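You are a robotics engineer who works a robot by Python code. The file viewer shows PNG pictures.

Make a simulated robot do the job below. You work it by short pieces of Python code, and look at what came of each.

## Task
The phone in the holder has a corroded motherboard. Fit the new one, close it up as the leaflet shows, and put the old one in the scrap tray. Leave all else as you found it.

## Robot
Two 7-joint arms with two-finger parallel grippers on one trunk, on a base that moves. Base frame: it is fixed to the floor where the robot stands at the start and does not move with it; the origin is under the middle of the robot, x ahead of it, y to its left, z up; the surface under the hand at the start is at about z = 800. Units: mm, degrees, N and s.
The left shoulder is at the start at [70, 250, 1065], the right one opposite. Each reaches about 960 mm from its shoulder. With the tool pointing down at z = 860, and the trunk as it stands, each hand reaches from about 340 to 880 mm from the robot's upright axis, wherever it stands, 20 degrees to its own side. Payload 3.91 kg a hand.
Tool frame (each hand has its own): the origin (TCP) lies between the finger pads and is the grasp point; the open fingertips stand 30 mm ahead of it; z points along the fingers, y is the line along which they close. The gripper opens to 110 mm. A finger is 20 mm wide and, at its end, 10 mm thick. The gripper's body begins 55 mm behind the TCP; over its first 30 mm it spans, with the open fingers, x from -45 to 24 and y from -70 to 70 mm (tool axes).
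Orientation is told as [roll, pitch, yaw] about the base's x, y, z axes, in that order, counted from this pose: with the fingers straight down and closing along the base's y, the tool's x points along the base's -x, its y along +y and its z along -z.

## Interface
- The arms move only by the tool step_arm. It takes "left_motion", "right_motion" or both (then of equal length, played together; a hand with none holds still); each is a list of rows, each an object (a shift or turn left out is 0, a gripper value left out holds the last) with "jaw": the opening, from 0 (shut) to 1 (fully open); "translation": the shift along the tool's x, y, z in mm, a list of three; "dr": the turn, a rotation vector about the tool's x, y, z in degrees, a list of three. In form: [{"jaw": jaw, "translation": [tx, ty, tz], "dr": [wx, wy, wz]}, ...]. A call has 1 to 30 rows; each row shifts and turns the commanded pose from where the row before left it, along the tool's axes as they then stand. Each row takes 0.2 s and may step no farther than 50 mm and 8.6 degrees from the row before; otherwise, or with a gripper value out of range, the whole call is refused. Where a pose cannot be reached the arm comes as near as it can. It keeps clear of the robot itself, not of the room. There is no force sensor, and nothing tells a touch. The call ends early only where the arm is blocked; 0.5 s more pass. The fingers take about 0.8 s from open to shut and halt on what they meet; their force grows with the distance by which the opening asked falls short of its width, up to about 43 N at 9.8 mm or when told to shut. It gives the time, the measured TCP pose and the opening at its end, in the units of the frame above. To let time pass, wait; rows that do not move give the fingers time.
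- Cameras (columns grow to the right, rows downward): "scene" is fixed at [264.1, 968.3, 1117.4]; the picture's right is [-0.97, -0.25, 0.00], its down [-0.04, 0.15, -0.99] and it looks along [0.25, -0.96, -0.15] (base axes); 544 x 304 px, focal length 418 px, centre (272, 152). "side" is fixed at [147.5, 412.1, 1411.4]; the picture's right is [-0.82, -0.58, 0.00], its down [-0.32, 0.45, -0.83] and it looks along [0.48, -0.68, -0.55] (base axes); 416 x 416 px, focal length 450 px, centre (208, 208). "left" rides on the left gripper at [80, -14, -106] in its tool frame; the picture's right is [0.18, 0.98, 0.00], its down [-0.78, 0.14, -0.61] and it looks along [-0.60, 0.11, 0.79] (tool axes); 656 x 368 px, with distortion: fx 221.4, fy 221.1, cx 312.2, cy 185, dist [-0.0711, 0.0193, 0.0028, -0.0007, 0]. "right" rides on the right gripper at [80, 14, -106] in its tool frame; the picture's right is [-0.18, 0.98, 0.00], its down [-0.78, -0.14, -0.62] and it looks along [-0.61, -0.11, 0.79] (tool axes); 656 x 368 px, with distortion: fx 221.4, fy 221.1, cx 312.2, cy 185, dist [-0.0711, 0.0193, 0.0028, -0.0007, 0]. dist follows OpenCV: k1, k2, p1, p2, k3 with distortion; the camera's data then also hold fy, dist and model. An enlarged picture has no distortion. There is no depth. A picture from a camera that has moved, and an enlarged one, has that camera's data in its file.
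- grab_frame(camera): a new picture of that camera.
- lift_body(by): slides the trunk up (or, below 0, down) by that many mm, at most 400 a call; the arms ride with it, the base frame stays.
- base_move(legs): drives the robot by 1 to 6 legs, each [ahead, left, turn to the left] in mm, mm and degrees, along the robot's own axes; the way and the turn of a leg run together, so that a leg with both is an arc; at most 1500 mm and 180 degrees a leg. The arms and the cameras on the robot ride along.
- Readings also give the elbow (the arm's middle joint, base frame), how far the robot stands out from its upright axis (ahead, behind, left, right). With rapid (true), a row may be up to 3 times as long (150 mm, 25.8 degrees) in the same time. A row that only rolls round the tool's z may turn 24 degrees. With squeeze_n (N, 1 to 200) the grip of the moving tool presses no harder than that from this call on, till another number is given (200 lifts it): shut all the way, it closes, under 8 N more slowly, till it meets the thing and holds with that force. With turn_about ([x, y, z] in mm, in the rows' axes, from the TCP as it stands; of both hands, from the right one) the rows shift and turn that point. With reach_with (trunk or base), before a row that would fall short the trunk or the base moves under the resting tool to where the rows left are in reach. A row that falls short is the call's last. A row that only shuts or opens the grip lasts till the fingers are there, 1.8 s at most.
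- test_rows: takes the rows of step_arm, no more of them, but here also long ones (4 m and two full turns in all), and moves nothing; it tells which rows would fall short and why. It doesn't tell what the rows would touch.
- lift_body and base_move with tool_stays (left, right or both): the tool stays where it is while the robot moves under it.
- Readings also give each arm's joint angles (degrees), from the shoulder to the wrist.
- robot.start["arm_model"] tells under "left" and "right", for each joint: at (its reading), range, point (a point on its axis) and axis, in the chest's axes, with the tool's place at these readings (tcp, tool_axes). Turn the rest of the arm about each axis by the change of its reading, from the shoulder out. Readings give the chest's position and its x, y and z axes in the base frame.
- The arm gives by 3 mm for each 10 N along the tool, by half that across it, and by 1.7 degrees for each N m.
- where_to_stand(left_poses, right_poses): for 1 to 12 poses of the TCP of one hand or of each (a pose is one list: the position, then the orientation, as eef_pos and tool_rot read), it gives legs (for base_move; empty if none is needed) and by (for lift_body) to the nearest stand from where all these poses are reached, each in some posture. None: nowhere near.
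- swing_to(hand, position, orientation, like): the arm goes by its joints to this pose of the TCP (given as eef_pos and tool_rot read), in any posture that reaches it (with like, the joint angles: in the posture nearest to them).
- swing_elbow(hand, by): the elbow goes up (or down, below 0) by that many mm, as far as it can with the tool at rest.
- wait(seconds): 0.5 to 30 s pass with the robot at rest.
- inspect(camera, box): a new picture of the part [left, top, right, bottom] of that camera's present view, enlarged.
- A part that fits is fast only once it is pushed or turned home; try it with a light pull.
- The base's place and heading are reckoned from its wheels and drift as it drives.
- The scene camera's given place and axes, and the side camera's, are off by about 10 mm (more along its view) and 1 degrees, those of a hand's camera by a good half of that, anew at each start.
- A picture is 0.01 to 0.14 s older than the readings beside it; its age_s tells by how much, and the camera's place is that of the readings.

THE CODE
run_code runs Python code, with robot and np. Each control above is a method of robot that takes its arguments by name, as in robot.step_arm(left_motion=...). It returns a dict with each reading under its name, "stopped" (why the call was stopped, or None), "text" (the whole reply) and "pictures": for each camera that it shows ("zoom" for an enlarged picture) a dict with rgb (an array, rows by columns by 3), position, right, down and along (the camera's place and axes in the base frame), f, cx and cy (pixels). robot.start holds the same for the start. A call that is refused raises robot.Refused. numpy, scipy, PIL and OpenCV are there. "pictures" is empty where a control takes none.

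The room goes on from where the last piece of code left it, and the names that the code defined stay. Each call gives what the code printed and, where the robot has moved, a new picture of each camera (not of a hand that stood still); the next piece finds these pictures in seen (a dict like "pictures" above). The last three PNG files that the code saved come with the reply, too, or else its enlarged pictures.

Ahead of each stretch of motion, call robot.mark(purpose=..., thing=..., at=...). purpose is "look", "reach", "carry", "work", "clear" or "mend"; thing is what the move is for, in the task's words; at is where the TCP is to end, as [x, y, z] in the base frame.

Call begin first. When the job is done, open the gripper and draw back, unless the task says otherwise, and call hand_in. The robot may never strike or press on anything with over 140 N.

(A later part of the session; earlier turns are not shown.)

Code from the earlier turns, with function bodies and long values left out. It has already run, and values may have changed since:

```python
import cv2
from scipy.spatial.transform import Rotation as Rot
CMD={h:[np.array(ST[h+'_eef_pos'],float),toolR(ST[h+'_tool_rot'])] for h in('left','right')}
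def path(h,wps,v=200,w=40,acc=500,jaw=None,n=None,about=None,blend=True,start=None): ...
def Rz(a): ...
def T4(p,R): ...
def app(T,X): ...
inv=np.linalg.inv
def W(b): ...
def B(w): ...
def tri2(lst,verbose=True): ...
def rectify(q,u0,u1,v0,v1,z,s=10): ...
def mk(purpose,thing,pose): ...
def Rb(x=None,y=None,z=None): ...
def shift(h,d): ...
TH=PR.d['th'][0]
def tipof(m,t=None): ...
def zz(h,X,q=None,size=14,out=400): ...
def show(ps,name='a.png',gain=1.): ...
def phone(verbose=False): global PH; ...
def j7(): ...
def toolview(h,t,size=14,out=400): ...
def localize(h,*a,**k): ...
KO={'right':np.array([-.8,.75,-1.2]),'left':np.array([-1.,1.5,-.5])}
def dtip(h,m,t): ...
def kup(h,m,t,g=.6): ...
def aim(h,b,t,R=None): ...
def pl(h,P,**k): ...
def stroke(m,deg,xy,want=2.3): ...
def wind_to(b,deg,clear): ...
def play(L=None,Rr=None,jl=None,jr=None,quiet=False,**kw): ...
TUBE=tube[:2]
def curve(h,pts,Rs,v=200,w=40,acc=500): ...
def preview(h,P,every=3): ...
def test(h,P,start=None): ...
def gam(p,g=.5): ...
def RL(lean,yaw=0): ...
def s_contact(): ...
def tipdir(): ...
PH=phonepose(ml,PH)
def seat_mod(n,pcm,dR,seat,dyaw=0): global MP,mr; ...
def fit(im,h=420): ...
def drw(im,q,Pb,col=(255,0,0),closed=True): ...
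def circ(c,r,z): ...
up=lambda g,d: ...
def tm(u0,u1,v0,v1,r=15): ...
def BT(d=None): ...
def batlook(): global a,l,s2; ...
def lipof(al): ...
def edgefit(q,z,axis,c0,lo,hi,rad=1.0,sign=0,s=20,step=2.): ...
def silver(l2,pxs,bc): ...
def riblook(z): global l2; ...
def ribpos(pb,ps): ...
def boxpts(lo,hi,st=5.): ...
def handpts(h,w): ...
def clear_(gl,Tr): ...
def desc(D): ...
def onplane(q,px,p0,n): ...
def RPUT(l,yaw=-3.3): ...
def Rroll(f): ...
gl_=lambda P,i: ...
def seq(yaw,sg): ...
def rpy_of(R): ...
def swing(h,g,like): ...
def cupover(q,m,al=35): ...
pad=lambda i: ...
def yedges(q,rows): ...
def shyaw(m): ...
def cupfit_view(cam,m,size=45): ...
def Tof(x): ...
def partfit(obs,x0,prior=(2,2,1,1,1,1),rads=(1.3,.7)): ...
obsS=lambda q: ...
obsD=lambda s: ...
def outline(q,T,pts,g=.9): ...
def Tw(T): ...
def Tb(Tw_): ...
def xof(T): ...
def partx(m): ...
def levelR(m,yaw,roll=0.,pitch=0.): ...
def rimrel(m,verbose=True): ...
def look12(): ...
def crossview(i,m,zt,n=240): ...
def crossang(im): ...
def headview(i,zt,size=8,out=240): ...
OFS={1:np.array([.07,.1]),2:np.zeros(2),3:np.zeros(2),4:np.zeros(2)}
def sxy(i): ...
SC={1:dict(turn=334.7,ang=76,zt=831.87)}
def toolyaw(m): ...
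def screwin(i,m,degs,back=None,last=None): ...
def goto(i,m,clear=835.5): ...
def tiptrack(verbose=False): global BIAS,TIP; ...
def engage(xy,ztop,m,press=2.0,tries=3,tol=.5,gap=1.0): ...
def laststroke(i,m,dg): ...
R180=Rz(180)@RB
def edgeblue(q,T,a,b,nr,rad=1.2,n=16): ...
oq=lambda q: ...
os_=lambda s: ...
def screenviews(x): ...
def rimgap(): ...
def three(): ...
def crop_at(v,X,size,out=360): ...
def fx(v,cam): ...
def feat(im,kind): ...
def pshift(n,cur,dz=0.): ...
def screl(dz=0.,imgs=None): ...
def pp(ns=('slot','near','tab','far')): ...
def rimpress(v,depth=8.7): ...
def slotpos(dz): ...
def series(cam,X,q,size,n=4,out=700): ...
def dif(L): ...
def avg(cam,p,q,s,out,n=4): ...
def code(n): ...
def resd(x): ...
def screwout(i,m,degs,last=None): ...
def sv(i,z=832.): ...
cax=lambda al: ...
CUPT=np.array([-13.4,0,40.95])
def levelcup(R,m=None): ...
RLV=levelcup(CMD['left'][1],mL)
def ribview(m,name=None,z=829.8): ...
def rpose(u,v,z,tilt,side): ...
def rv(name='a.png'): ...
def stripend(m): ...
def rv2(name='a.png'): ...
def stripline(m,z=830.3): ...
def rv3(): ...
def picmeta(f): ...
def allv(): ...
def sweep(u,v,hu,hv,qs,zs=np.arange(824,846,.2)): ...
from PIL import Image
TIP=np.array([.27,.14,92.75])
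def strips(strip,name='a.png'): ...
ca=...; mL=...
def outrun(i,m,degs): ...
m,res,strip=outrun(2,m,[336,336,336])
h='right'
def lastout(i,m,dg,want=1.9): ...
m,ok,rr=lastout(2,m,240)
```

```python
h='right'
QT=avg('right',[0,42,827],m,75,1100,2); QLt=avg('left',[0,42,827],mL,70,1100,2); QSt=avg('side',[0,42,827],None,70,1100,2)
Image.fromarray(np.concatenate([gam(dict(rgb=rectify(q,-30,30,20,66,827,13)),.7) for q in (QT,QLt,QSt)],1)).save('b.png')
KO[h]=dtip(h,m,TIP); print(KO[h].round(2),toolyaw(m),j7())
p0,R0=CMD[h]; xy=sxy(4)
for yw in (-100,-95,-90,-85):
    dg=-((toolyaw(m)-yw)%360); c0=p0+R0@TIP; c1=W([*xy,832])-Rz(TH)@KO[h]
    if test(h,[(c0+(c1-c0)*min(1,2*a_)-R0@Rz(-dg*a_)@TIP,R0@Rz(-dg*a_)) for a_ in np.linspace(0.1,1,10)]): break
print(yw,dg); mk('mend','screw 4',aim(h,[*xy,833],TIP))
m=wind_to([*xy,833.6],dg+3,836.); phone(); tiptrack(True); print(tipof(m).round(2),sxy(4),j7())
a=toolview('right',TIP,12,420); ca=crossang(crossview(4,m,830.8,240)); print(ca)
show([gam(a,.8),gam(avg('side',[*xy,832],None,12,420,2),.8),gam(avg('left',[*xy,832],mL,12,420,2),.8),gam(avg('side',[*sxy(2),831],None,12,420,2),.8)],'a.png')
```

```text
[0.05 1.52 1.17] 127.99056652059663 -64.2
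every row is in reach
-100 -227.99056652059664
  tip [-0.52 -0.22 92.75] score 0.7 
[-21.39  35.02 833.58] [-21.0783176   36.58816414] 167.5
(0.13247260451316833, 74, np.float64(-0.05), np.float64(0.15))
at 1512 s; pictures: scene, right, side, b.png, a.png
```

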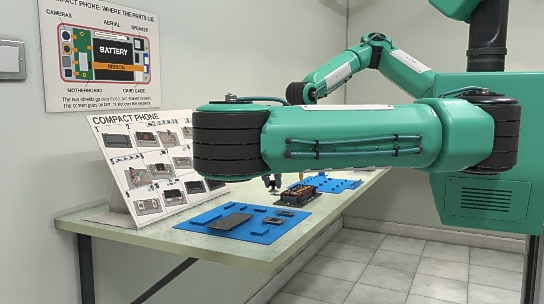

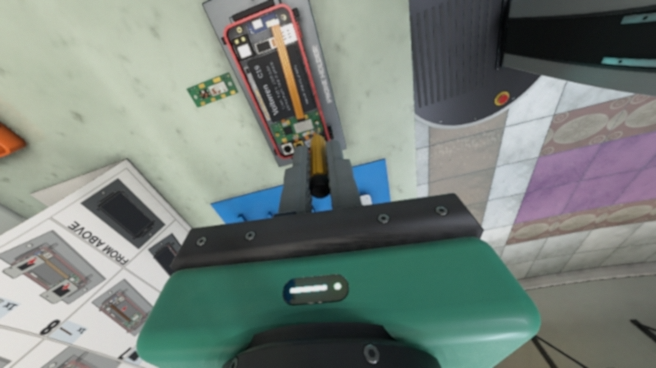

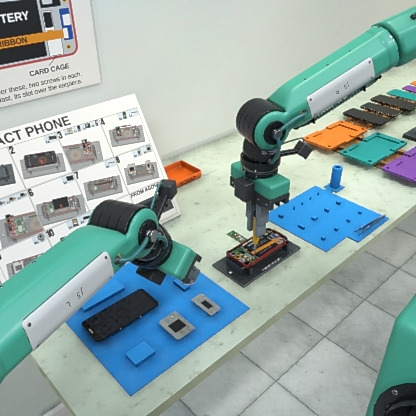

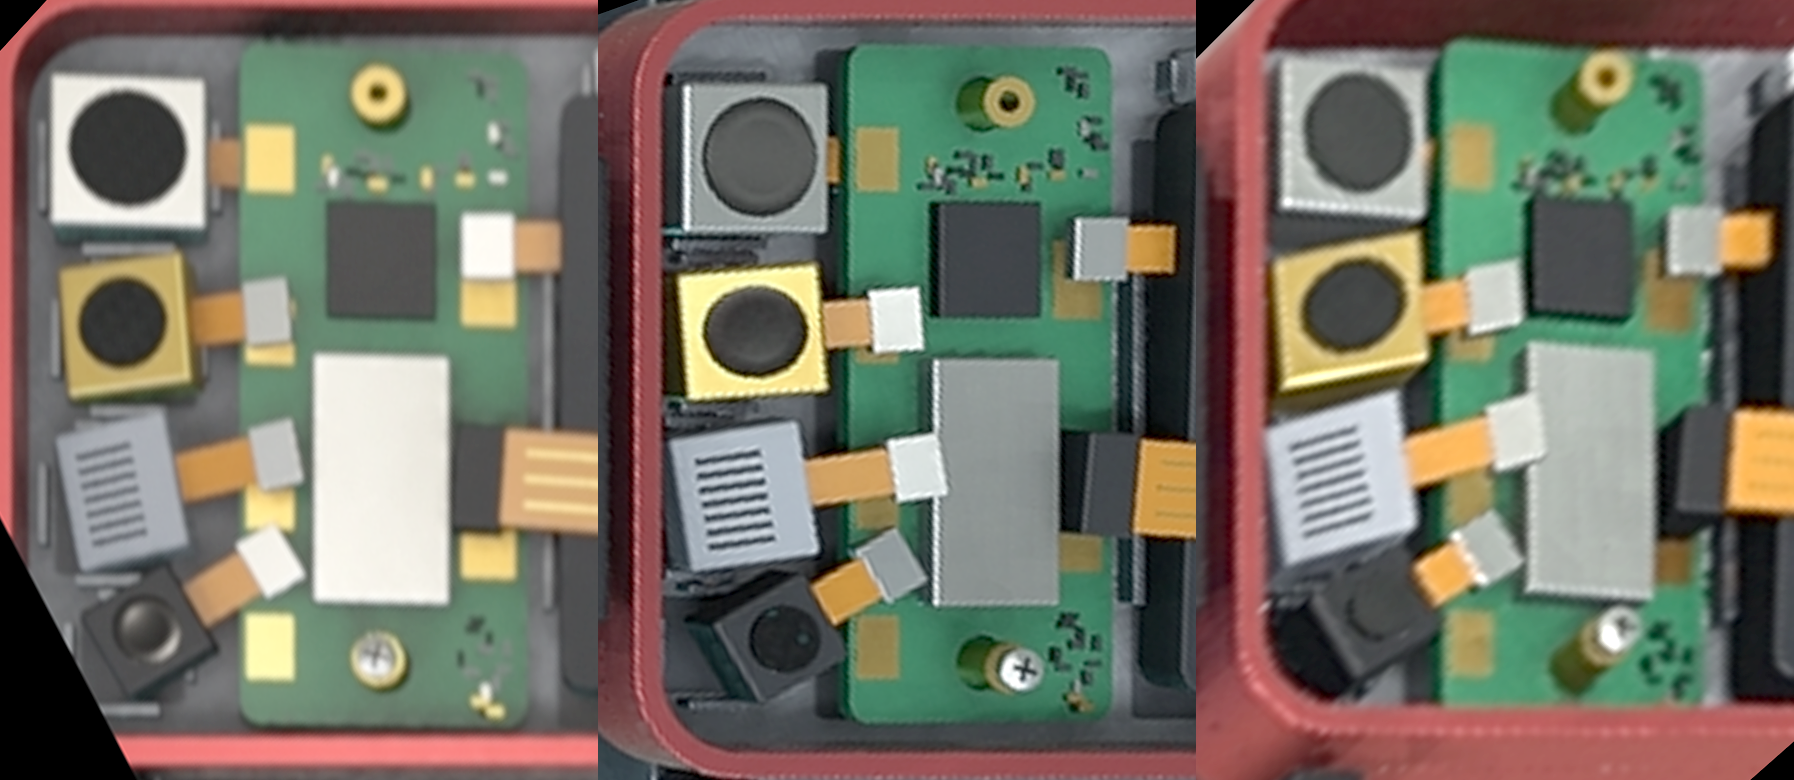

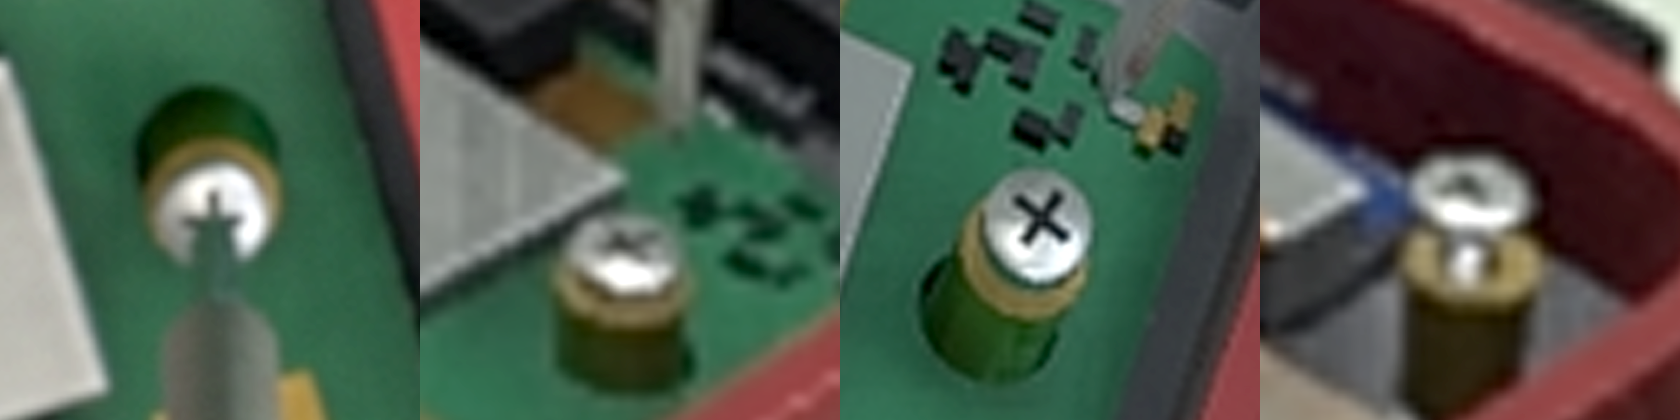

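```python
h='right'; OFS[4]=np.array([-.03,.25]); KO[h]=dtip(h,m,TIP); SC[4]=dict(turn=0,ang=74,zt=830.8,up=0.)
p0,R0=CMD['right']; c0=p0+R0@TIP-[0,0,5]
for dg in (330,322,312,300):
    if test('right',[(c0-R0@Rz(-a_)@TIP,R0@Rz(-a_)) for a_ in np.linspace(0,dg,16)]): break
print(dg)
m,res,strip=outrun(4,m,[dg]*4); print(res,SC[4]); strips(strip)
Image.fromarray(np.concatenate(sv(4,831.),1)).save('b.png')
```

```text
every row is in reach
330
  tip [-1.99 -0.33 92.75] score 0.68 ignored
  tip [-1.99 -0.33 92.75] score 0.79 ignored
  engage n 3 from [-0.13  0.04 -0.44] -> [-0.44  0.59 -0.32]
  tip [-2.01 -0.33 92.75] score 0.65 ignored
  engage n 2 from [0.07 0.22 0.03] -> [-0.07  0.02 -0.59]
  tip [-1.96 -0.3  92.75] score 0.75 ignored
  tip [-2.14 -0.33 92.75] score 0.74 ignored
  tip [-2.14 -0.33 92.75] score 0.71 ignored
  tip [-2.14 -0.33 92.75] score 0.75 ignored
  engage n 6 from [ 0.58  0.25 -0.57] -> [ 0.08 -0.17 -1.1 ]
  stroke 330 [-0.08 -0.07  0.4 ] z 830.11 j7 -158.0 PH [ 0.53 -0.03  0.22] TIP [-0.35 -0.23 92.75]
  total 330 cross 32 expected 44 lag -12 q 0.31 off [0.05 0.15] j7 168.2
  engage n 0 from [-0.46  0.15 -0.45] -> [-0.07  0.43 -0.27]
  engage n 0 from [ 0.24 -0.2  -0.59] -> [ 0.01 -0.26 -1.12]
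  stroke 330 [-0.08 -0.04  0.42] z 830.41 j7 -157.7 PH [ 0.52 -0.02  0.22] TIP [-0.42 -0.26 92.75]
  total 648 cross 2 expected 2 lag 0 q 0.28 off [0.05 0.1 ] j7 168.3
  engage n 0 from [-0.06  0.22 -0.07] -> [ 0.03 -0.34 -1.11]
  stroke 330 [0.02 0.08 0.41] z 830.72 j7 -158.0 PH [ 0.52 -0.03  0.19] TIP [-0.44 -0.33 92.75]
  total 978 cross 62 expected 62 lag 0 q 0.28 off [0.  0.1] j7 167.9
  engage n 1 from [0.23 0.24 0.07] -> [ 0.06 -0.34 -1.15]
  stroke 330 [0.13 0.17 0.44] z 831.04 j7 -158.1 PH [ 0.48 -0.03  0.12] TIP [-0.58 -0.46 92.75]
  total 1308 cross 30 expected 32 lag -2 q 0.31 off [0.  0.1] j7 168.0
done {'turn': 1308, 'ang': 30, 'zt': 832.0716666666666, 'up': 0.0, 'exp': 32}
at 1551 s; pictures: scene, side, a.png, b.png
```

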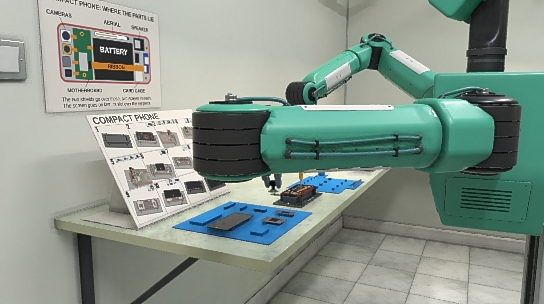

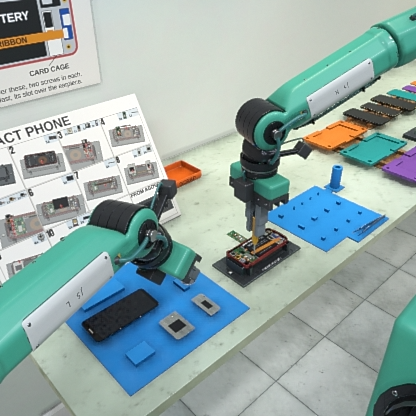

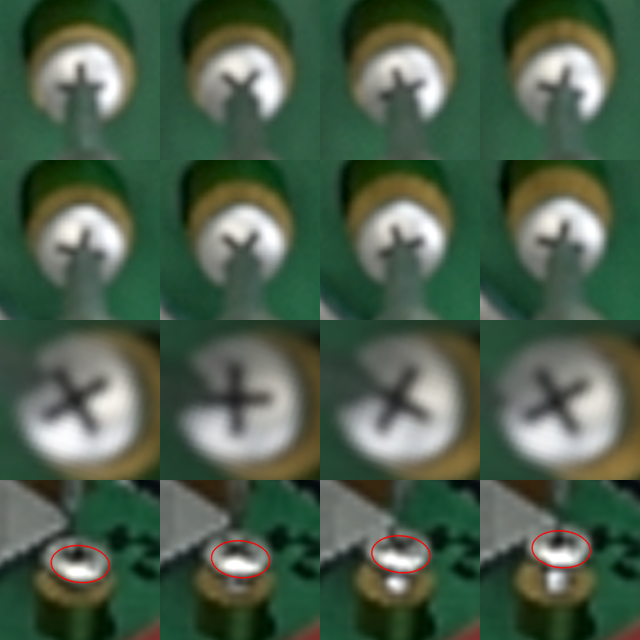

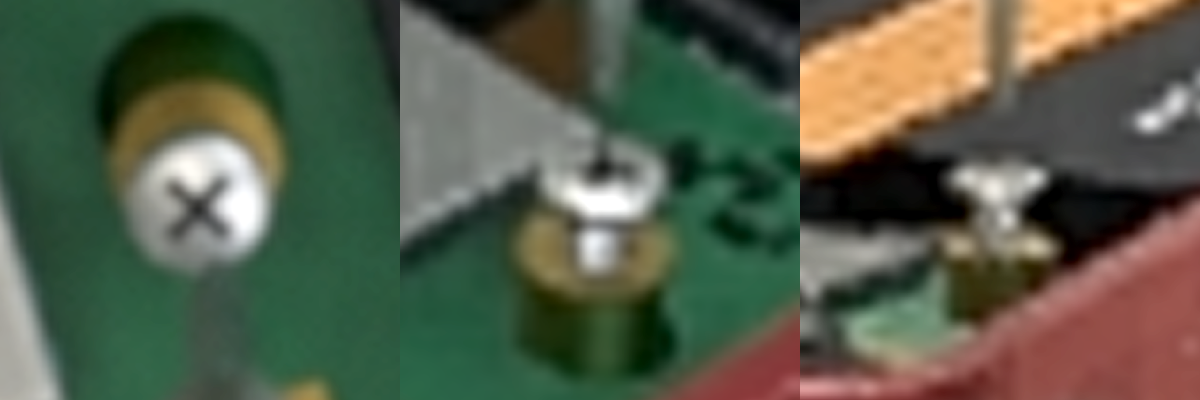

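```python
OFS[4]=np.array([0.,.15])
m,ok,rr=lastout(4,m,250); print(ok,toolyaw(m),j7())
```

```text
engage n 0 from [ 0.24 -0.39 -1.19] -> [-0.13 -0.22 -1.16]
[0.21 0.32 0.51] 831.42 -78.8 [ 0.46 -0.05  0.1 ]
[-20.12  36.9  834.81]
True 153.0150012191422 -78.8
at 1556 s; pictures: scene, right, side, a.png
```

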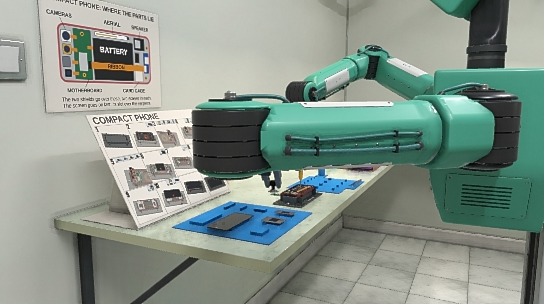

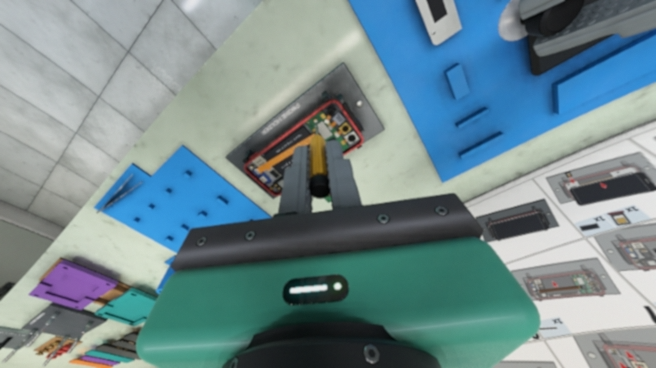

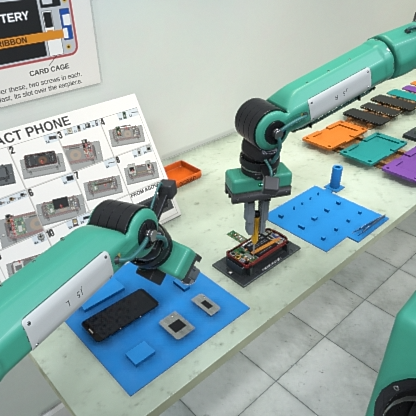

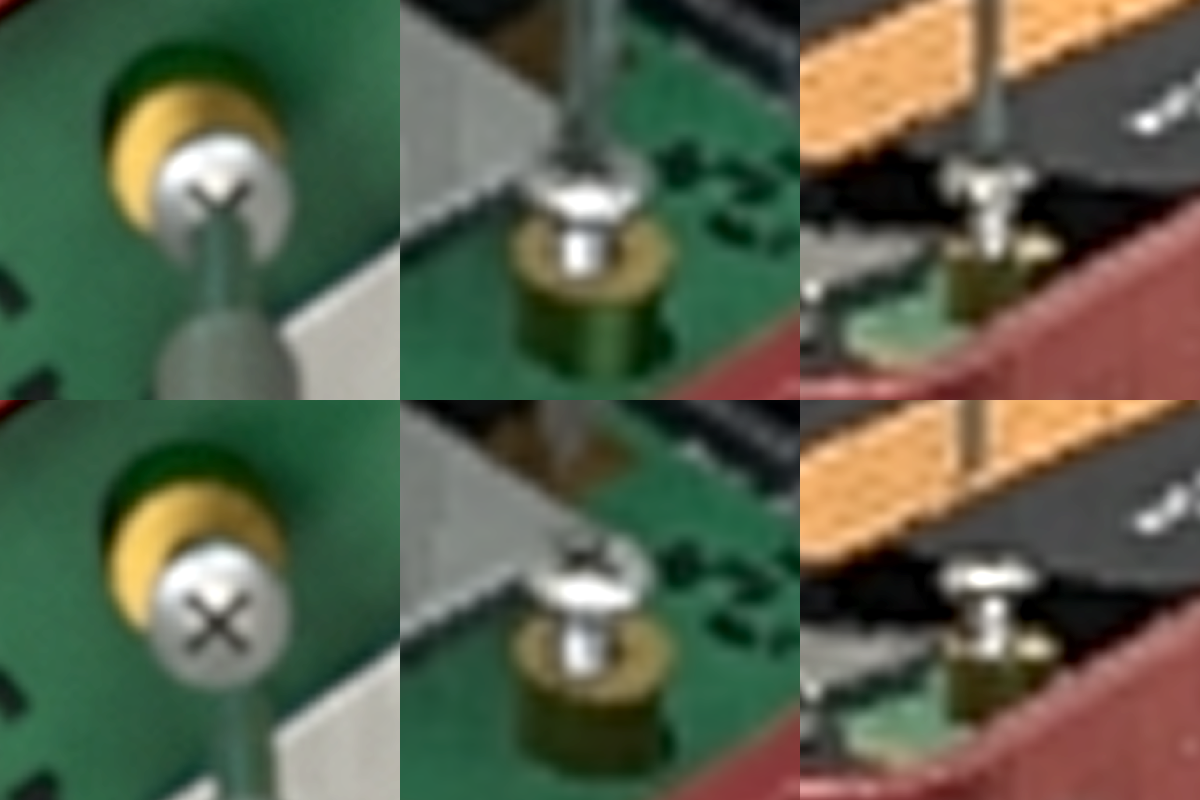

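```python
h='right'; tiptrack(True)
RT_=R180@Rot.from_rotvec([np.arctan2(TIP[1],92.7),np.arctan2(-TIP[0]+.2,92.7),0]).as_matrix(); RT_=Rot.from_rotvec(Rz(TH)@np.radians([.4,0.2,0])).as_matrix()@RT_
KO[h]=np.array([1.8,1.2,3.0]); g=aim(h,[*TUBE[:2],866],TIP,RT_); p0=CMD[h][0]
P=curve(h,[p0+[0,0,22],aim(h,[45,-320,886],TIP,RT_)[0],g[0]],[(.05,CMD[h][1]),(.85,RT_),(1,RT_)],v=190,w=41,acc=300); print(len(P),[B(p+R@TIP).round(0).tolist() for p,R in P][::2]); preview(h,P,6)
if test(h,P):
    mk('mend','screwdriver back to its tube',aim(h,[*TUBE[:2],803.5],TIP,RT_)); play(Rr=P); m=localize(h); print(tipof(m).round(2),B(m['tool'][:3,3]).round(2))
    kup(h,m,TIP,.9)
    if np.hypot(*(tipof(m)[:2]-TUBE[:2]))<3.5:
        g0=aim(h,[*TUBE[:2],856],TIP); g=aim(h,[*TUBE[:2],836],TIP); play(Rr=path(h,[g0,g],v=50,acc=150)); m=localize(h); print(tipof(m).round(2),B(m['tool'][:3,3]).round(2)); kup(h,m,TIP,.9)
        if np.hypot(*(tipof(m)[:2]-TUBE[:2]))<2 and tipof(m)[2]<838:
            g0=aim(h,[*TUBE[:2],830],TIP); g=aim(h,[*TUBE[:2],803.0],TIP); play(Rr=path(h,[g0,g],v=40,acc=150)); m=localize(h); print(tipof(m).round(2),B(m['tool'][:3,3]).round(2))
    qt=avg('right',[-104,-272,806],m,150,1200,2); st=avg('side',[-104,-272,806],None,140,1200,2)
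    Image.fromarray(np.concatenate([gam(dict(rgb=rectify(k,-125,-80,-340,-200,810,10)),.7) for k in (qt,st)])).save('a.png')
    show([gam(zz('side',[*TUBE[:2],865],None,130,500),.8),cv2.resize(gam(st,.8),(500,500))],'b.png')
```

```text
tip [-0.62 -0.33 92.75] score 1.1 
25 [[-20.0, 37.0, 840.0], [-17.0, 19.0, 857.0], [-11.0, -16.0, 860.0], [-5.0, -51.0, 863.0], [1.0, -86.0, 865.0], [7.0, -120.0, 868.0], [13.0, -155.0, 870.0], [20.0, -190.0, 873.0], [26.0, -225.0, 876.0], [32.0, -260.0, 878.0], [38.0, -295.0, 881.0], [49.0, -346.0, 872.0], [53.0, -366.0, 863.0]]
every row is in reach
[-60. 144.  63. 115. -71.  73. -80.] 0.0 [-20.  37. 932.] [[-142.0, -298.0, 1224.0], [-21.0, 37.0, 1122.0]]
[-53. 133.  57. 114. -69.  76. -54.] 0.0 [ -5. -50. 955.] [[-195.0, -358.0, 1228.0], [-5.0, -51.0, 1145.0]]
[-47. 123.  49. 110. -70.  79. -21.] 0.0 [  14. -155.  963.] [[-251.0, -409.0, 1214.0], [13.0, -156.0, 1153.0]]
[-42. 116.  42. 102. -72.  83.  11.] 0.0 [  32. -260.  971.] [[-292.0, -438.0, 1195.0], [32.0, -261.0, 1161.0]]
[-42. 112.  39.  89. -74.  84.  16.] 0.0 [  53. -366.  956.] [[-307.0, -452.0, 1174.0], [52.0, -367.0, 1146.0]]
every row is in reach
right t 1561.8 pos [ 469.2 -624.9  959.5] rot [0.3, 0.3, 168.5] w 12.6 err [-2.4 -1.8  3.6] [-0.45  0.07 -0.03] q [-38.4, 112.0, 35.1, 90.6, -73.3, 84.3, 16.6]
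right loc n 19 0 76 med 0.1 None 0.12 sd 0.08 B [  55.35 -365.68  959.16] -cmd [2.31 0.56 3.44] [-0.57 -0.03  0.29]
[  55.24 -365.97  866.41] [  55.35 -365.68  959.16]
right t 1563.1 pos [ 467.9 -622.8  927.7] rot [0.3, 0.3, 168.5] w 12.6 err [-3.6 -1.1  2.2] [-0.45  0.07 -0.03] q [-41.9, 111.1, 35.6, 91.8, -75.1, 81.2, 17.6]
right loc n 20 0 58 med 0.07 None 0.12 sd 0.07 B [  54.66 -363.23  928.21] -cmd [2.06 1.61 2.89] [-0.57 -0.01  0.3 ]
[  54.52 -363.53  835.46] [  54.66 -363.23  928.21]
right t 1564.6 pos [ 468.8 -623.   897.2] rot [0.4, 0.4, 168.3] w 12.6 err [-2.8 -0.5  4.2] [-0.57 -0.01 -0.23] q [-44.5, 111.0, 34.2, 92.3, -76.0, 77.0, 17.9]
right loc n 17 0 48 med 0.06 None 0.07 sd 0.07 B [  54.74 -363.95  896.31] -cmd [1.88 1.69 3.49] [-0.68 -0.2   0.24]
[  54.9  -364.42  803.55] [  54.74 -363.95  896.31]
at 1565 s; pictures: scene, right, side, a.png, b.png
```

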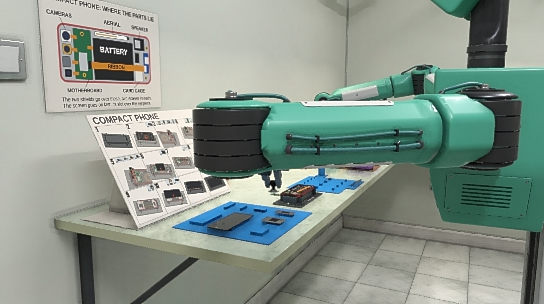

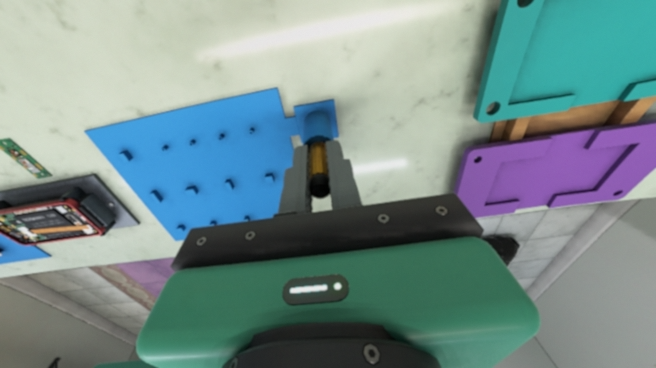

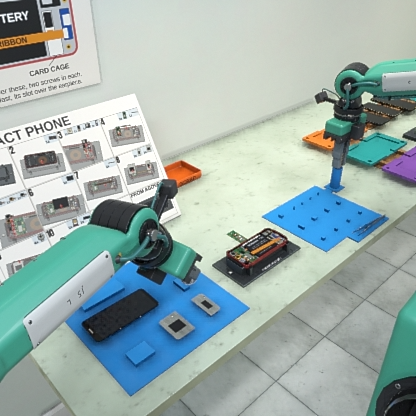

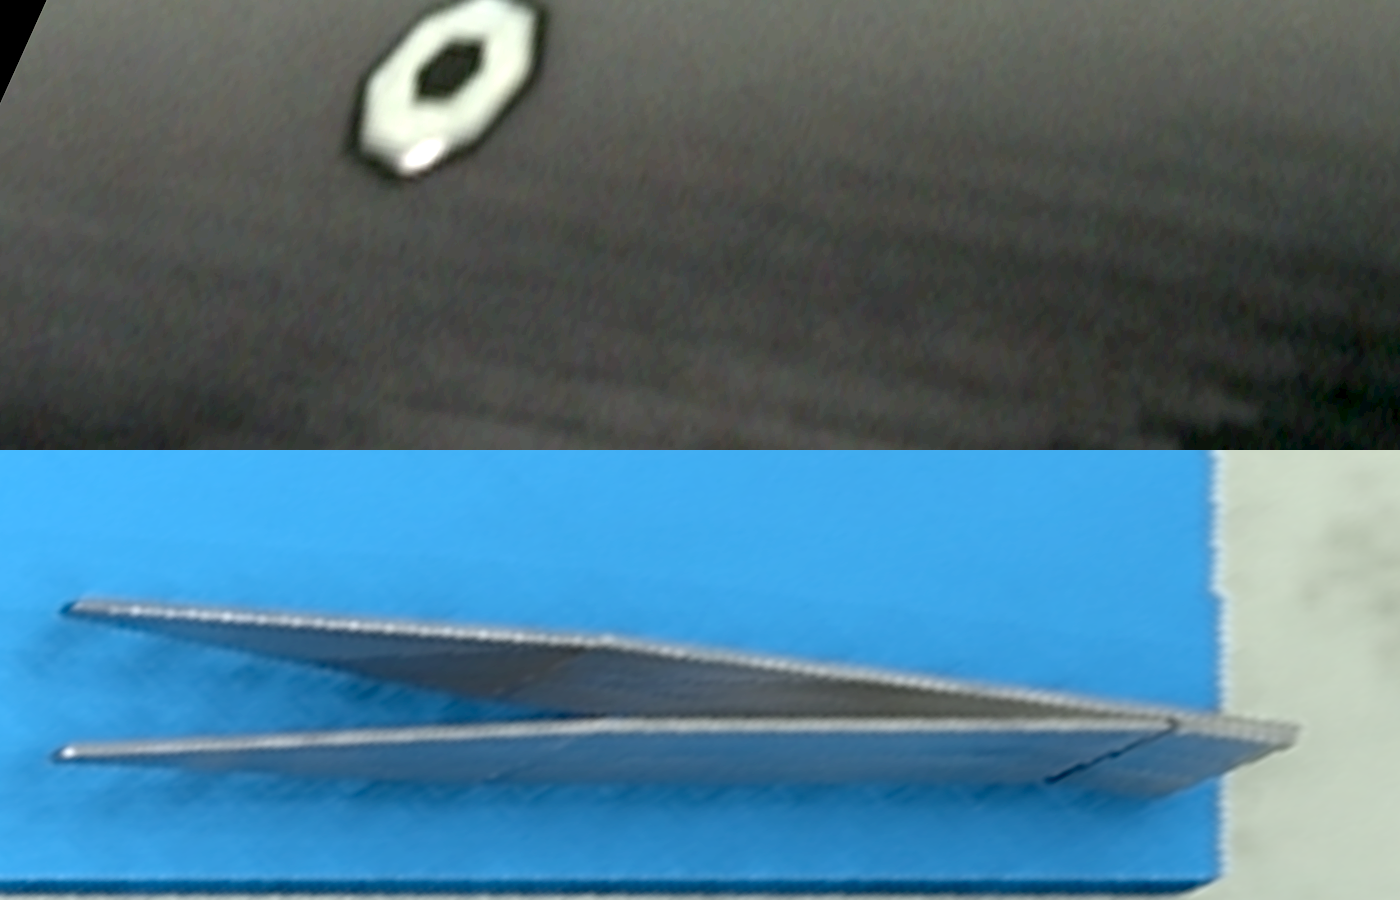

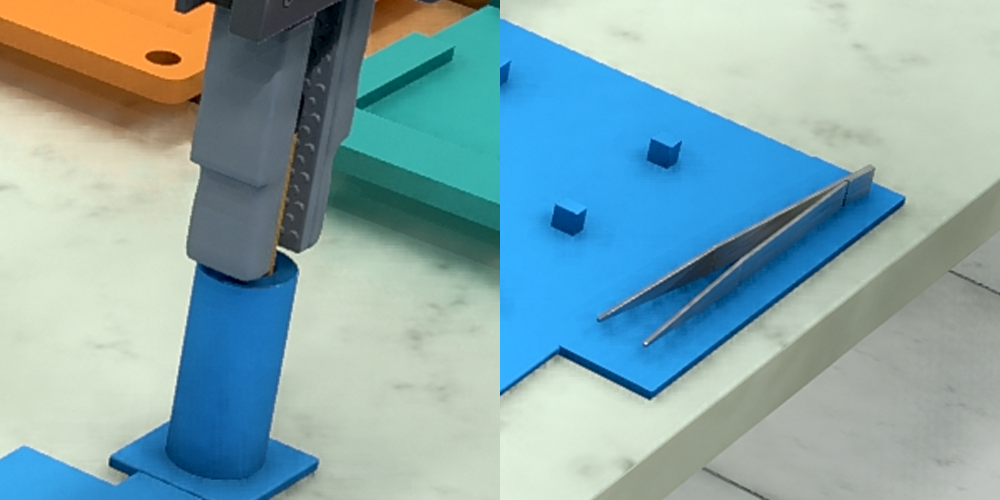

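```python
h='right'; a_=np.radians(55); bis=np.radians(4.2); dirT=np.array([np.sin(bis),np.cos(bis),0]); nT=np.array([np.cos(bis),-np.sin(bis),0])
dG=dirT*np.sin(a_)+np.array([0,0,-np.cos(a_)]); RG=Rb(y=nT,z=dG); CT=np.array([-10.,0,30])
HINGE=np.array([-107.3,-317.6,0]); corner=HINGE+dirT*30.3+[0,0,802.0]
g1=shift(h,[0,0,52]); P1=[tuple(CMD[h])]*2+path(h,[g1],v=110,acc=300)
keep=CMD[h]; CMD[h]=list(g1); KO[h]=np.array([.5,.5,1.]); g=aim(h,corner+[0,-4,17],CT,RG)
P2=curve(h,[W([20,-362,975]),W([-95,-335,900]),g[0]],[(.05,g1[1]),(.85,RG),(1,RG)],v=170,w=38,acc=300); CMD[h]=keep
P=P1+P2; preview(h,P,3)
print(min(B(x)[2] for p,R in P for x in [p+R@[-45,70,-55],p+R@[-45,-70,-55],p+R@CT]))
if test(h,P):
    mk('mend','tweezers',g); play(Rr=P,jr=[26,30]+[30]*(len(P)-6)+[24,20,18,18])
    m=localize(h); print(B(app(m['tool'],CT)).round(2),corner.round(2),(Rz(-TH)@m['tool'][:3,1]).round(3),nT.round(3))
    qt=avg('right',[-104,-262,806],m,140,1200,2)
    Image.fromarray(gam(dict(rgb=rectify(qt,-125,-80,-340,-200,810,10)),.7)).save('a.png')
```

```text
every row is in reach
[-46. 112.  35.  91. -75.  76.  17.] 0.0 [  53. -366.  893.] [[-299.0, -452.0, 1165.0], [52.0, -366.0, 1083.0]]
[-45. 112.  35.  91. -74.  78.  17.] 0.0 [  53. -366.  910.] [[-302.0, -452.0, 1169.0], [52.0, -366.0, 1100.0]]
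[-41. 112.  36.  90. -73.  82.  16.] 0.0 [  53. -366.  945.] [[-306.0, -452.0, 1178.0], [52.0, -366.0, 1135.0]]
[-35. 104.  38.  96. -75.  84.   8.] 0.0 [  27. -362.  966.] [[-348.0, -473.0, 1148.0], [10.0, -380.0, 1154.0]]
[-31.  90.  41. 103. -75.  84. -11.] 0.0 [ -12. -355.  954.] [[-405.0, -492.0, 1069.0], [-49.0, -410.0, 1132.0]]
[-29.  78.  42. 105. -70.  85. -33.] 0.0 [ -47. -346.  931.] [[-446.0, -488.0, 997.0], [-90.0, -442.0, 1090.0]]
[-27.  69.  41. 105. -63.  89. -56.] 0.0 [ -81. -337.  907.] [[-471.0, -474.0, 942.0], [-114.0, -468.0, 1040.0]]
[-23.  64.  34. 102. -58.  93. -78.] 0.0 [-103. -320.  864.] [[-478.0, -459.0, 905.0], [-114.0, -475.0, 973.0]]
817.9997041612434
every row is in reach
right t 1570.5 pos [ 323.6 -538.5  845. ] rot [-0.4, 54.8, -106.1] w 18.2 err [-2.2 -1.5  1.4] [-0.1   0.27 -0.11] q [-23.5, 60.5, 33.4, 104.0, -60.4, 93.4, -77.3]
right loc n 19 0 18 med 0.07 None 0.07 sd 0.05 B [-105.5  -311.58  845.21] -cmd [ 1.44 -0.89  1.83] [-0.18  0.25  0.21]
[-104.29 -292.87  819.75] [-105.08 -287.38  802.  ] [ 0.998 -0.07  -0.004] [ 0.997 -0.073  0.   ]
at 1571 s; pictures: scene, right, side, a.png
```

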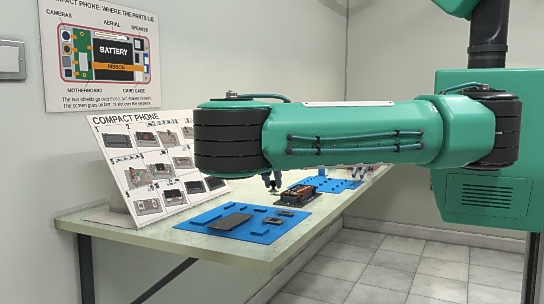

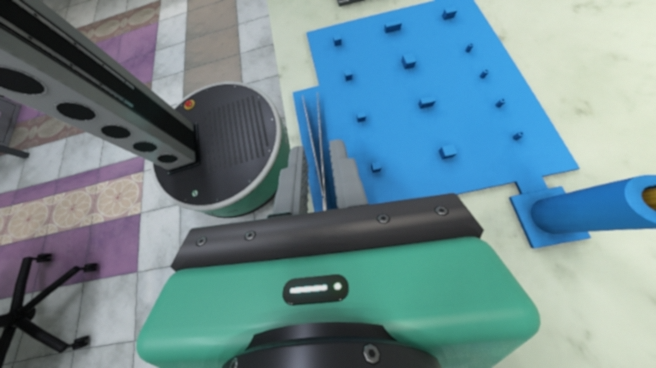

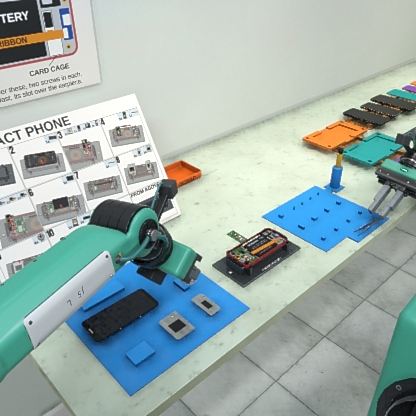

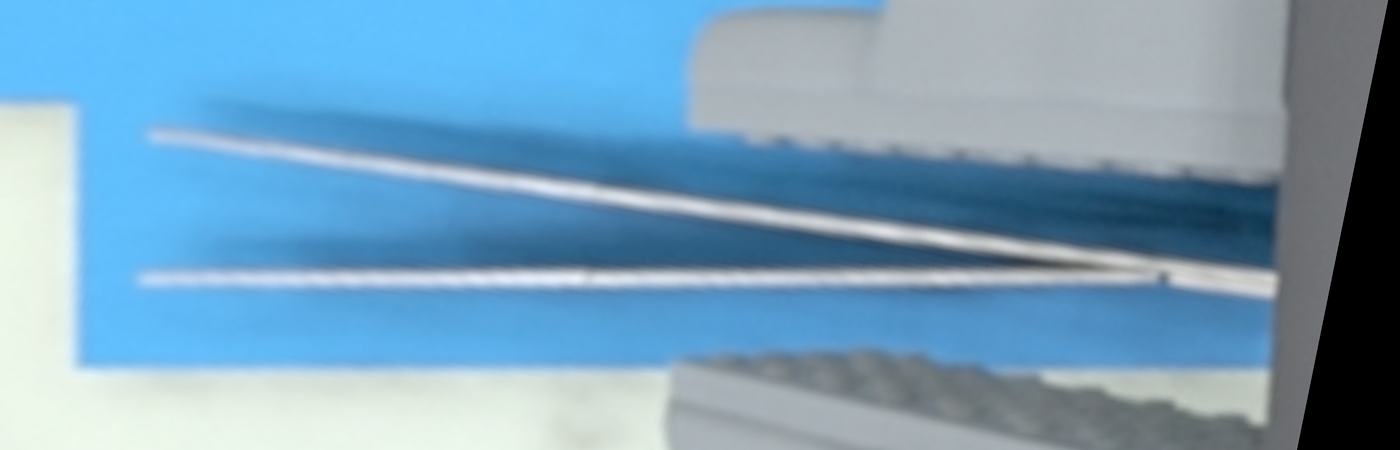

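```python
h='right'; corner=np.array([-105.3,-286.3,802.0]); kup(h,m,CT,.9)
g=aim(h,corner+[0,0,.5],CT); mk('mend','tweezers',g); play(Rr=path(h,[g],v=35,acc=120),jr=14)
m=localize(h); e=corner-B(app(m['tool'],CT)); print(e.round(2))
if abs(e[0])<1.8 and -1.8<e[2]<.8:
    g=shift(h,[e[0]*.7,0,e[2]*.6]); play(Rr=[g]*5,jr=[10,6,0,0,0],squeeze_n=200)
    m=localize(h); print((B(app(m['tool'],CT))-corner).round(2)); TW_HOME2=dict(T=m['tool'].copy(),cmd=[CMD[h][0].copy(),CMD[h][1].copy()])
pr=zz('right',[-100,-212,805.6],m,24,500); psd=avg('side',[-100,-212,805.6],None,24,500,2); ps2=avg('side',[-104,-275,810],None,140,500,2); show([gam(pr,.8),gam(psd,.8),gam(ps2,.8)])
```

```text
right t 1571.9 pos [ 324.2 -531.   828.2] rot [-0.5, 54.9, -106.2] w 14.2 err [-2.  -0.5  1.8] [ 0.01  0.3  -0.13] q [-24.1, 59.8, 31.5, 104.3, -61.4, 91.6, -78.5]
right loc n 18 0 7 med 0.08 None 0.07 sd 0.06 B [-106.46 -304.55  828.4 ] -cmd [ 1.4  -0.27  2.14] [-0.12  0.3   0.22]
[-0.02 -0.49 -0.96]
right t 1578.6 pos [ 323.9 -531.5  828.2] rot [-0.4, 54.7, -106.1] w 1.1 err [-2.3 -0.9  2.4] [-0.19  0.3  -0.11] q [-24.1, 59.8, 31.6, 104.3, -61.5, 91.7, -78.6]
right loc n 18 0 7 med 0.08 None 0.07 sd 0.06 B [-106.62 -305.07  828.37] -cmd [ 1.25 -0.74  2.69] [-0.22  0.26  0.19]
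[-0.1  -0.07  0.89]
at 1579 s; pictures: scene, right, side, a.png
```

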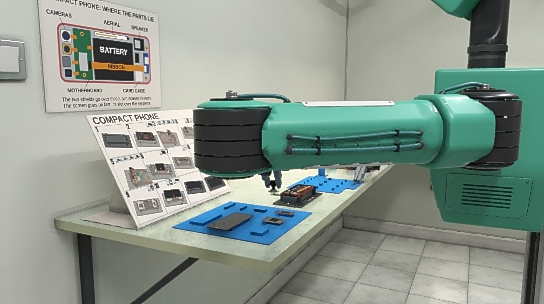

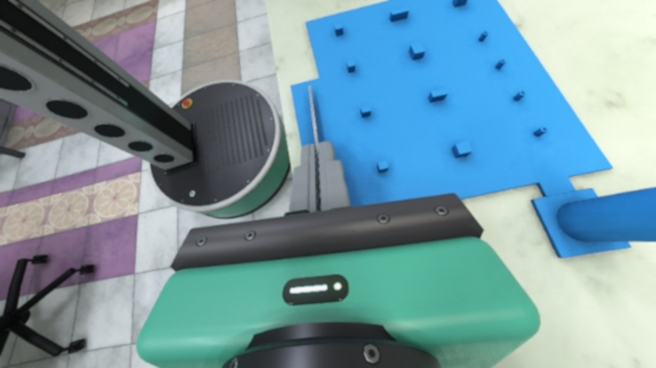

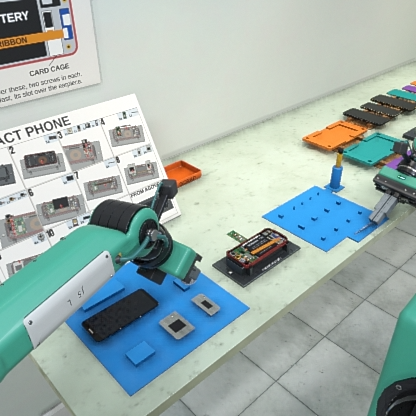

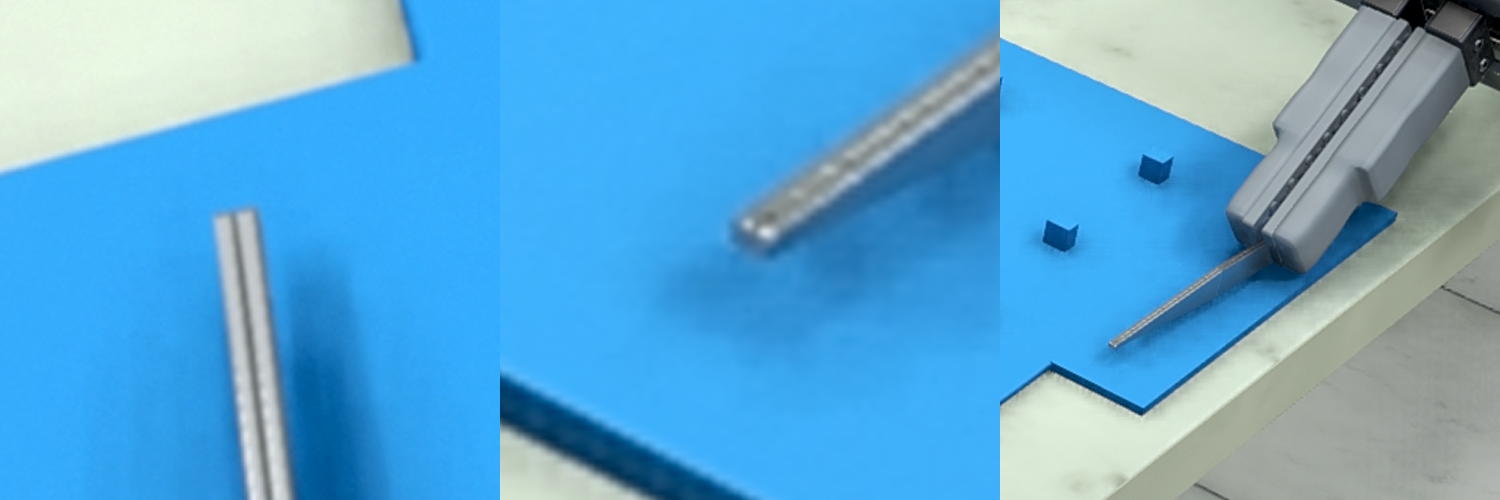

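```python
h='right'
X=tri2([(pr,236,211),(psd,249,232)]); TW=app(inv(m['tool']),X-[0,0,.65]); print(TW.round(2))
TWA=m['tool'][:3,:3].T@Rz(TH)@dirT; TWANG=np.degrees(np.arctan2(TWA[0],TWA[2])); print(TWA.round(3),TWANG); TWA=np.array([np.sin(np.radians(TWANG)),0,np.cos(np.radians(TWANG))]); print(s_contact())
RT=RL(TWANG); R0=CMD[h][1]
rv=Rot.from_matrix(RT@R0.T).as_rotvec(); ax=rv/np.linalg.norm(rv); print(np.degrees(np.linalg.norm(rv)),(Rz(-TH)@ax).round(2))
if (Rz(-TH)@ax)[2]<0: ax=-ax
KO[h]=np.array([0,0,.5]); gT=aim(h,[14,44,843],TW,RT); t0=B(CMD[h][0]); PP={}
for sg in (1,-1):
    Rm=Rot.from_rotvec(ax*sg*np.pi/2).as_matrix()@R0
    P=curve(h,[W(t0+[0,0,75]),W([-50,-150,945]),gT[0]+[0,0,25],gT[0]],[(.1,R0),(.48,Rm),(.86,RT),(1,RT)],v=150,w=41); PP[sg]=P
    print(sg,len(P)); preview(h,P,4); print('low',min(B(p+R@TW)[2] for p,R in P[3:]))
```

```text
B [-100.23 -211.05  807.26] miss [0.02, 0.02]
[36.6  -0.16 89.52]
[0.577 0.003 0.816] 35.266062836035495
(np.float64(35.74522429866198), np.float64(-5.496120825175701))
177.0156958971765 [ 0.03  0.71 -0.71]
1 28
right hand would fall short: row 21, 22, 23, 24, 25, 26, 27 (row 21: joint 6, 7 at its end (1 is at the shoulder); short by 13.0 mm and 8.0 degrees; another posture of the arm reaches the last pose; with reach_with the robot looks for a place from which the rows are in reach)
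[-23.  61.  31. 104. -61.  91. -78.] 0.0 [-108. -304.  835.] [[-485.0, -450.0, 886.0], [-119.0, -459.0, 944.0]]
[-14.  64.  29. 106. -56.  96. -91.] 0.0 [-100. -283.  904.] [[-451.0, -460.0, 903.0], [-98.0, -439.0, 1014.0]]
[   3.   65.   13.  109.  -58.   97. -114.] 0.0 [ -80. -231.  922.] [[-399.0, -456.0, 902.0], [-63.0, -381.0, 1037.0]]
[  21.   59.    0.  111.  -64.  102. -135.] 0.0 [ -61. -178.  937.] [[-335.0, -429.0, 879.0], [-34.0, -317.0, 1063.0]]
[  33.   50.   -8.  112.  -72.  106. -157.] 0.0 [ -41. -126.  947.] [[-274.0, -391.0, 861.0], [-14.0, -252.0, 1086.0]]
[  40.   37.   -9.  115.  -85.  115. -172.] 21.6 [-21. -73. 953.] [[-213.0, -318.0, 832.0], [-11.0, -180.0, 1110.0]]
[ 141.   49. -147.  131.  -95.   23. -172.] 80.4 [ -1. -18. 958.] [[-247.0, -376.0, 1267.0], [-91.0, -91.0, 1089.0]]
low 842.500000071766
-1 27
every row is in reach
[-23.  61.  31. 104. -61.  91. -78.] 0.0 [-108. -304.  835.] [[-485.0, -450.0, 886.0], [-119.0, -459.0, 944.0]]
[-26.  66.  38. 110. -57.  86. -47.] 0.0 [-100. -283.  905.] [[-480.0, -466.0, 922.0], [-123.0, -434.0, 1017.0]]
[-29.  74.  37. 118. -59.  73.  -8.] 0.0 [ -80. -230.  922.] [[-461.0, -483.0, 972.0], [-115.0, -371.0, 1044.0]]
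[-32.  87.  34. 122. -59.  60.  31.] 0.0 [ -60. -176.  937.] [[-416.0, -493.0, 1050.0], [-97.0, -305.0, 1072.0]]
[-35. 105.  33. 122. -55.  50.  67.] 0.0 [ -39. -120.  948.] [[-349.0, -473.0, 1148.0], [-69.0, -237.0, 1095.0]]
[-38. 122.  32. 119. -43.  43.  97.] 0.0 [-18. -63. 953.] [[-281.0, -420.0, 1228.0], [-32.0, -173.0, 1107.0]]
[-43. 136.  35. 113. -30.  40. 118.] 0.0 [  8.   6. 960.] [[-220.0, -350.0, 1273.0], [8.0, -103.0, 1115.0]]
low 842.500000071766
at 1579 s; pictures: scene, side
```

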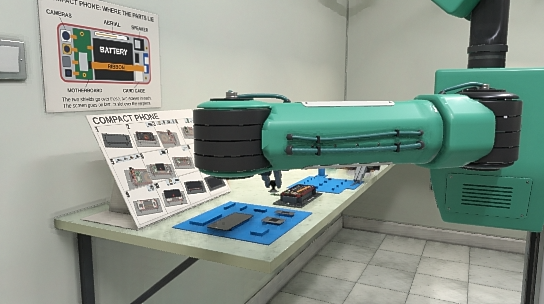

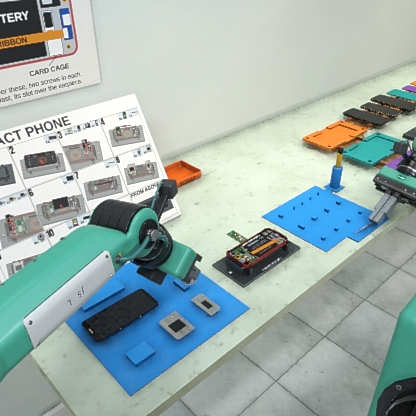

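```python
h='right'; P=PP[-1]; HR=handpts('right',2); HL=handpts('left',19)
allp=np.vstack(list(HR.values())); print('driver',min(np.linalg.norm((allp@R.T+p)-W([55,-364,905]),axis=1).min() for p,R in P).round(0))
HR['tw']=np.array([TW-k*TWA for k in range(0,118,2)])
KO['left']=np.array([1.5,2.8,.2]); gl=aim('left',[8,100,843],CUPT,RLV); PL=[tuple(CMD['left'])]*14+path('left',[gl],v=70,acc=120)
print(clear_(gl,T4(*aim(h,[17,56,826],TW,RT))))
if test('left',PL):
    mk('mend','silver camera',gT); play(PL,P)
    mr=m=localize(h); ml=mL=localize('left'); phone(True); T=B(app(m['tool'],TW)); print(T.round(2),tipdir())
    a=zz('right',T,m,14,500); l=zz('left',T,mL,14,500); sd=avg('side',T,None,14,500,2); show([gam(a,.7),gam(l,.7),gam(sd,.7)],'a.png')
    QR=avg('right',[0,46,827],m,66,1000,2); QL=avg('left',[0,46,827],mL,66,1000,2)
    Image.fromarray(np.concatenate([gam(QR,.7)[150:850],gam(QL,.7)[150:850]],1)).save('b.png')
```

```text
driver 97.0
[(31, 'fing', 'tw'), (41, 'fing', 'fing'), (56, 'cam', 'body')]
every row is in reach
left t 1585.0 pos [ 518.7 -146.7  882.7] rot [-0.1, 38.4, 89.7] w 18.3 err [ 0.8 -2.  -0.5] [0.01 0.05 0.16] q [87.7, 26.2, -92.2, 107.2, -92.1, 49.1, -1.5]
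right t 1585.0 pos [ 510.2 -238.   935.6] rot [-0.1, -35.1, 78.4] w 1.1 err [-0.  -3.3 -1. ] [-0.14 -0.04 -0.27] q [-46.8, 137.0, 37.5, 113.3, -33.5, 37.4, 121.0]
right loc n 12 3 28 med 0.06 0.15 0.19 sd 0.09 B [ 14.75  20.57 935.95] -cmd [ 0.88 -1.58 -0.71] [-0.28 -0.    0.12]
left loc n 9 3 39 med 0.05 0.1 0.13 sd 0.07 B [  5.35 115.11 883.12] -cmd [ 1.82  3.28 -0.11] [0.04 0.27 0.38]
 phone [ 0.44 -0.07  0.07] [('of', 24, np.float64(-0.01)), ('or', 30, np.float64(-0.01)), ('in', 26, np.float64(0.18)), ('il', 11, np.float64(-0.01))]
[ 14.88  41.92 841.62] [ 0.02 -0.31]
at 1585 s; pictures: scene, right, left, side, a.png, b.png
```

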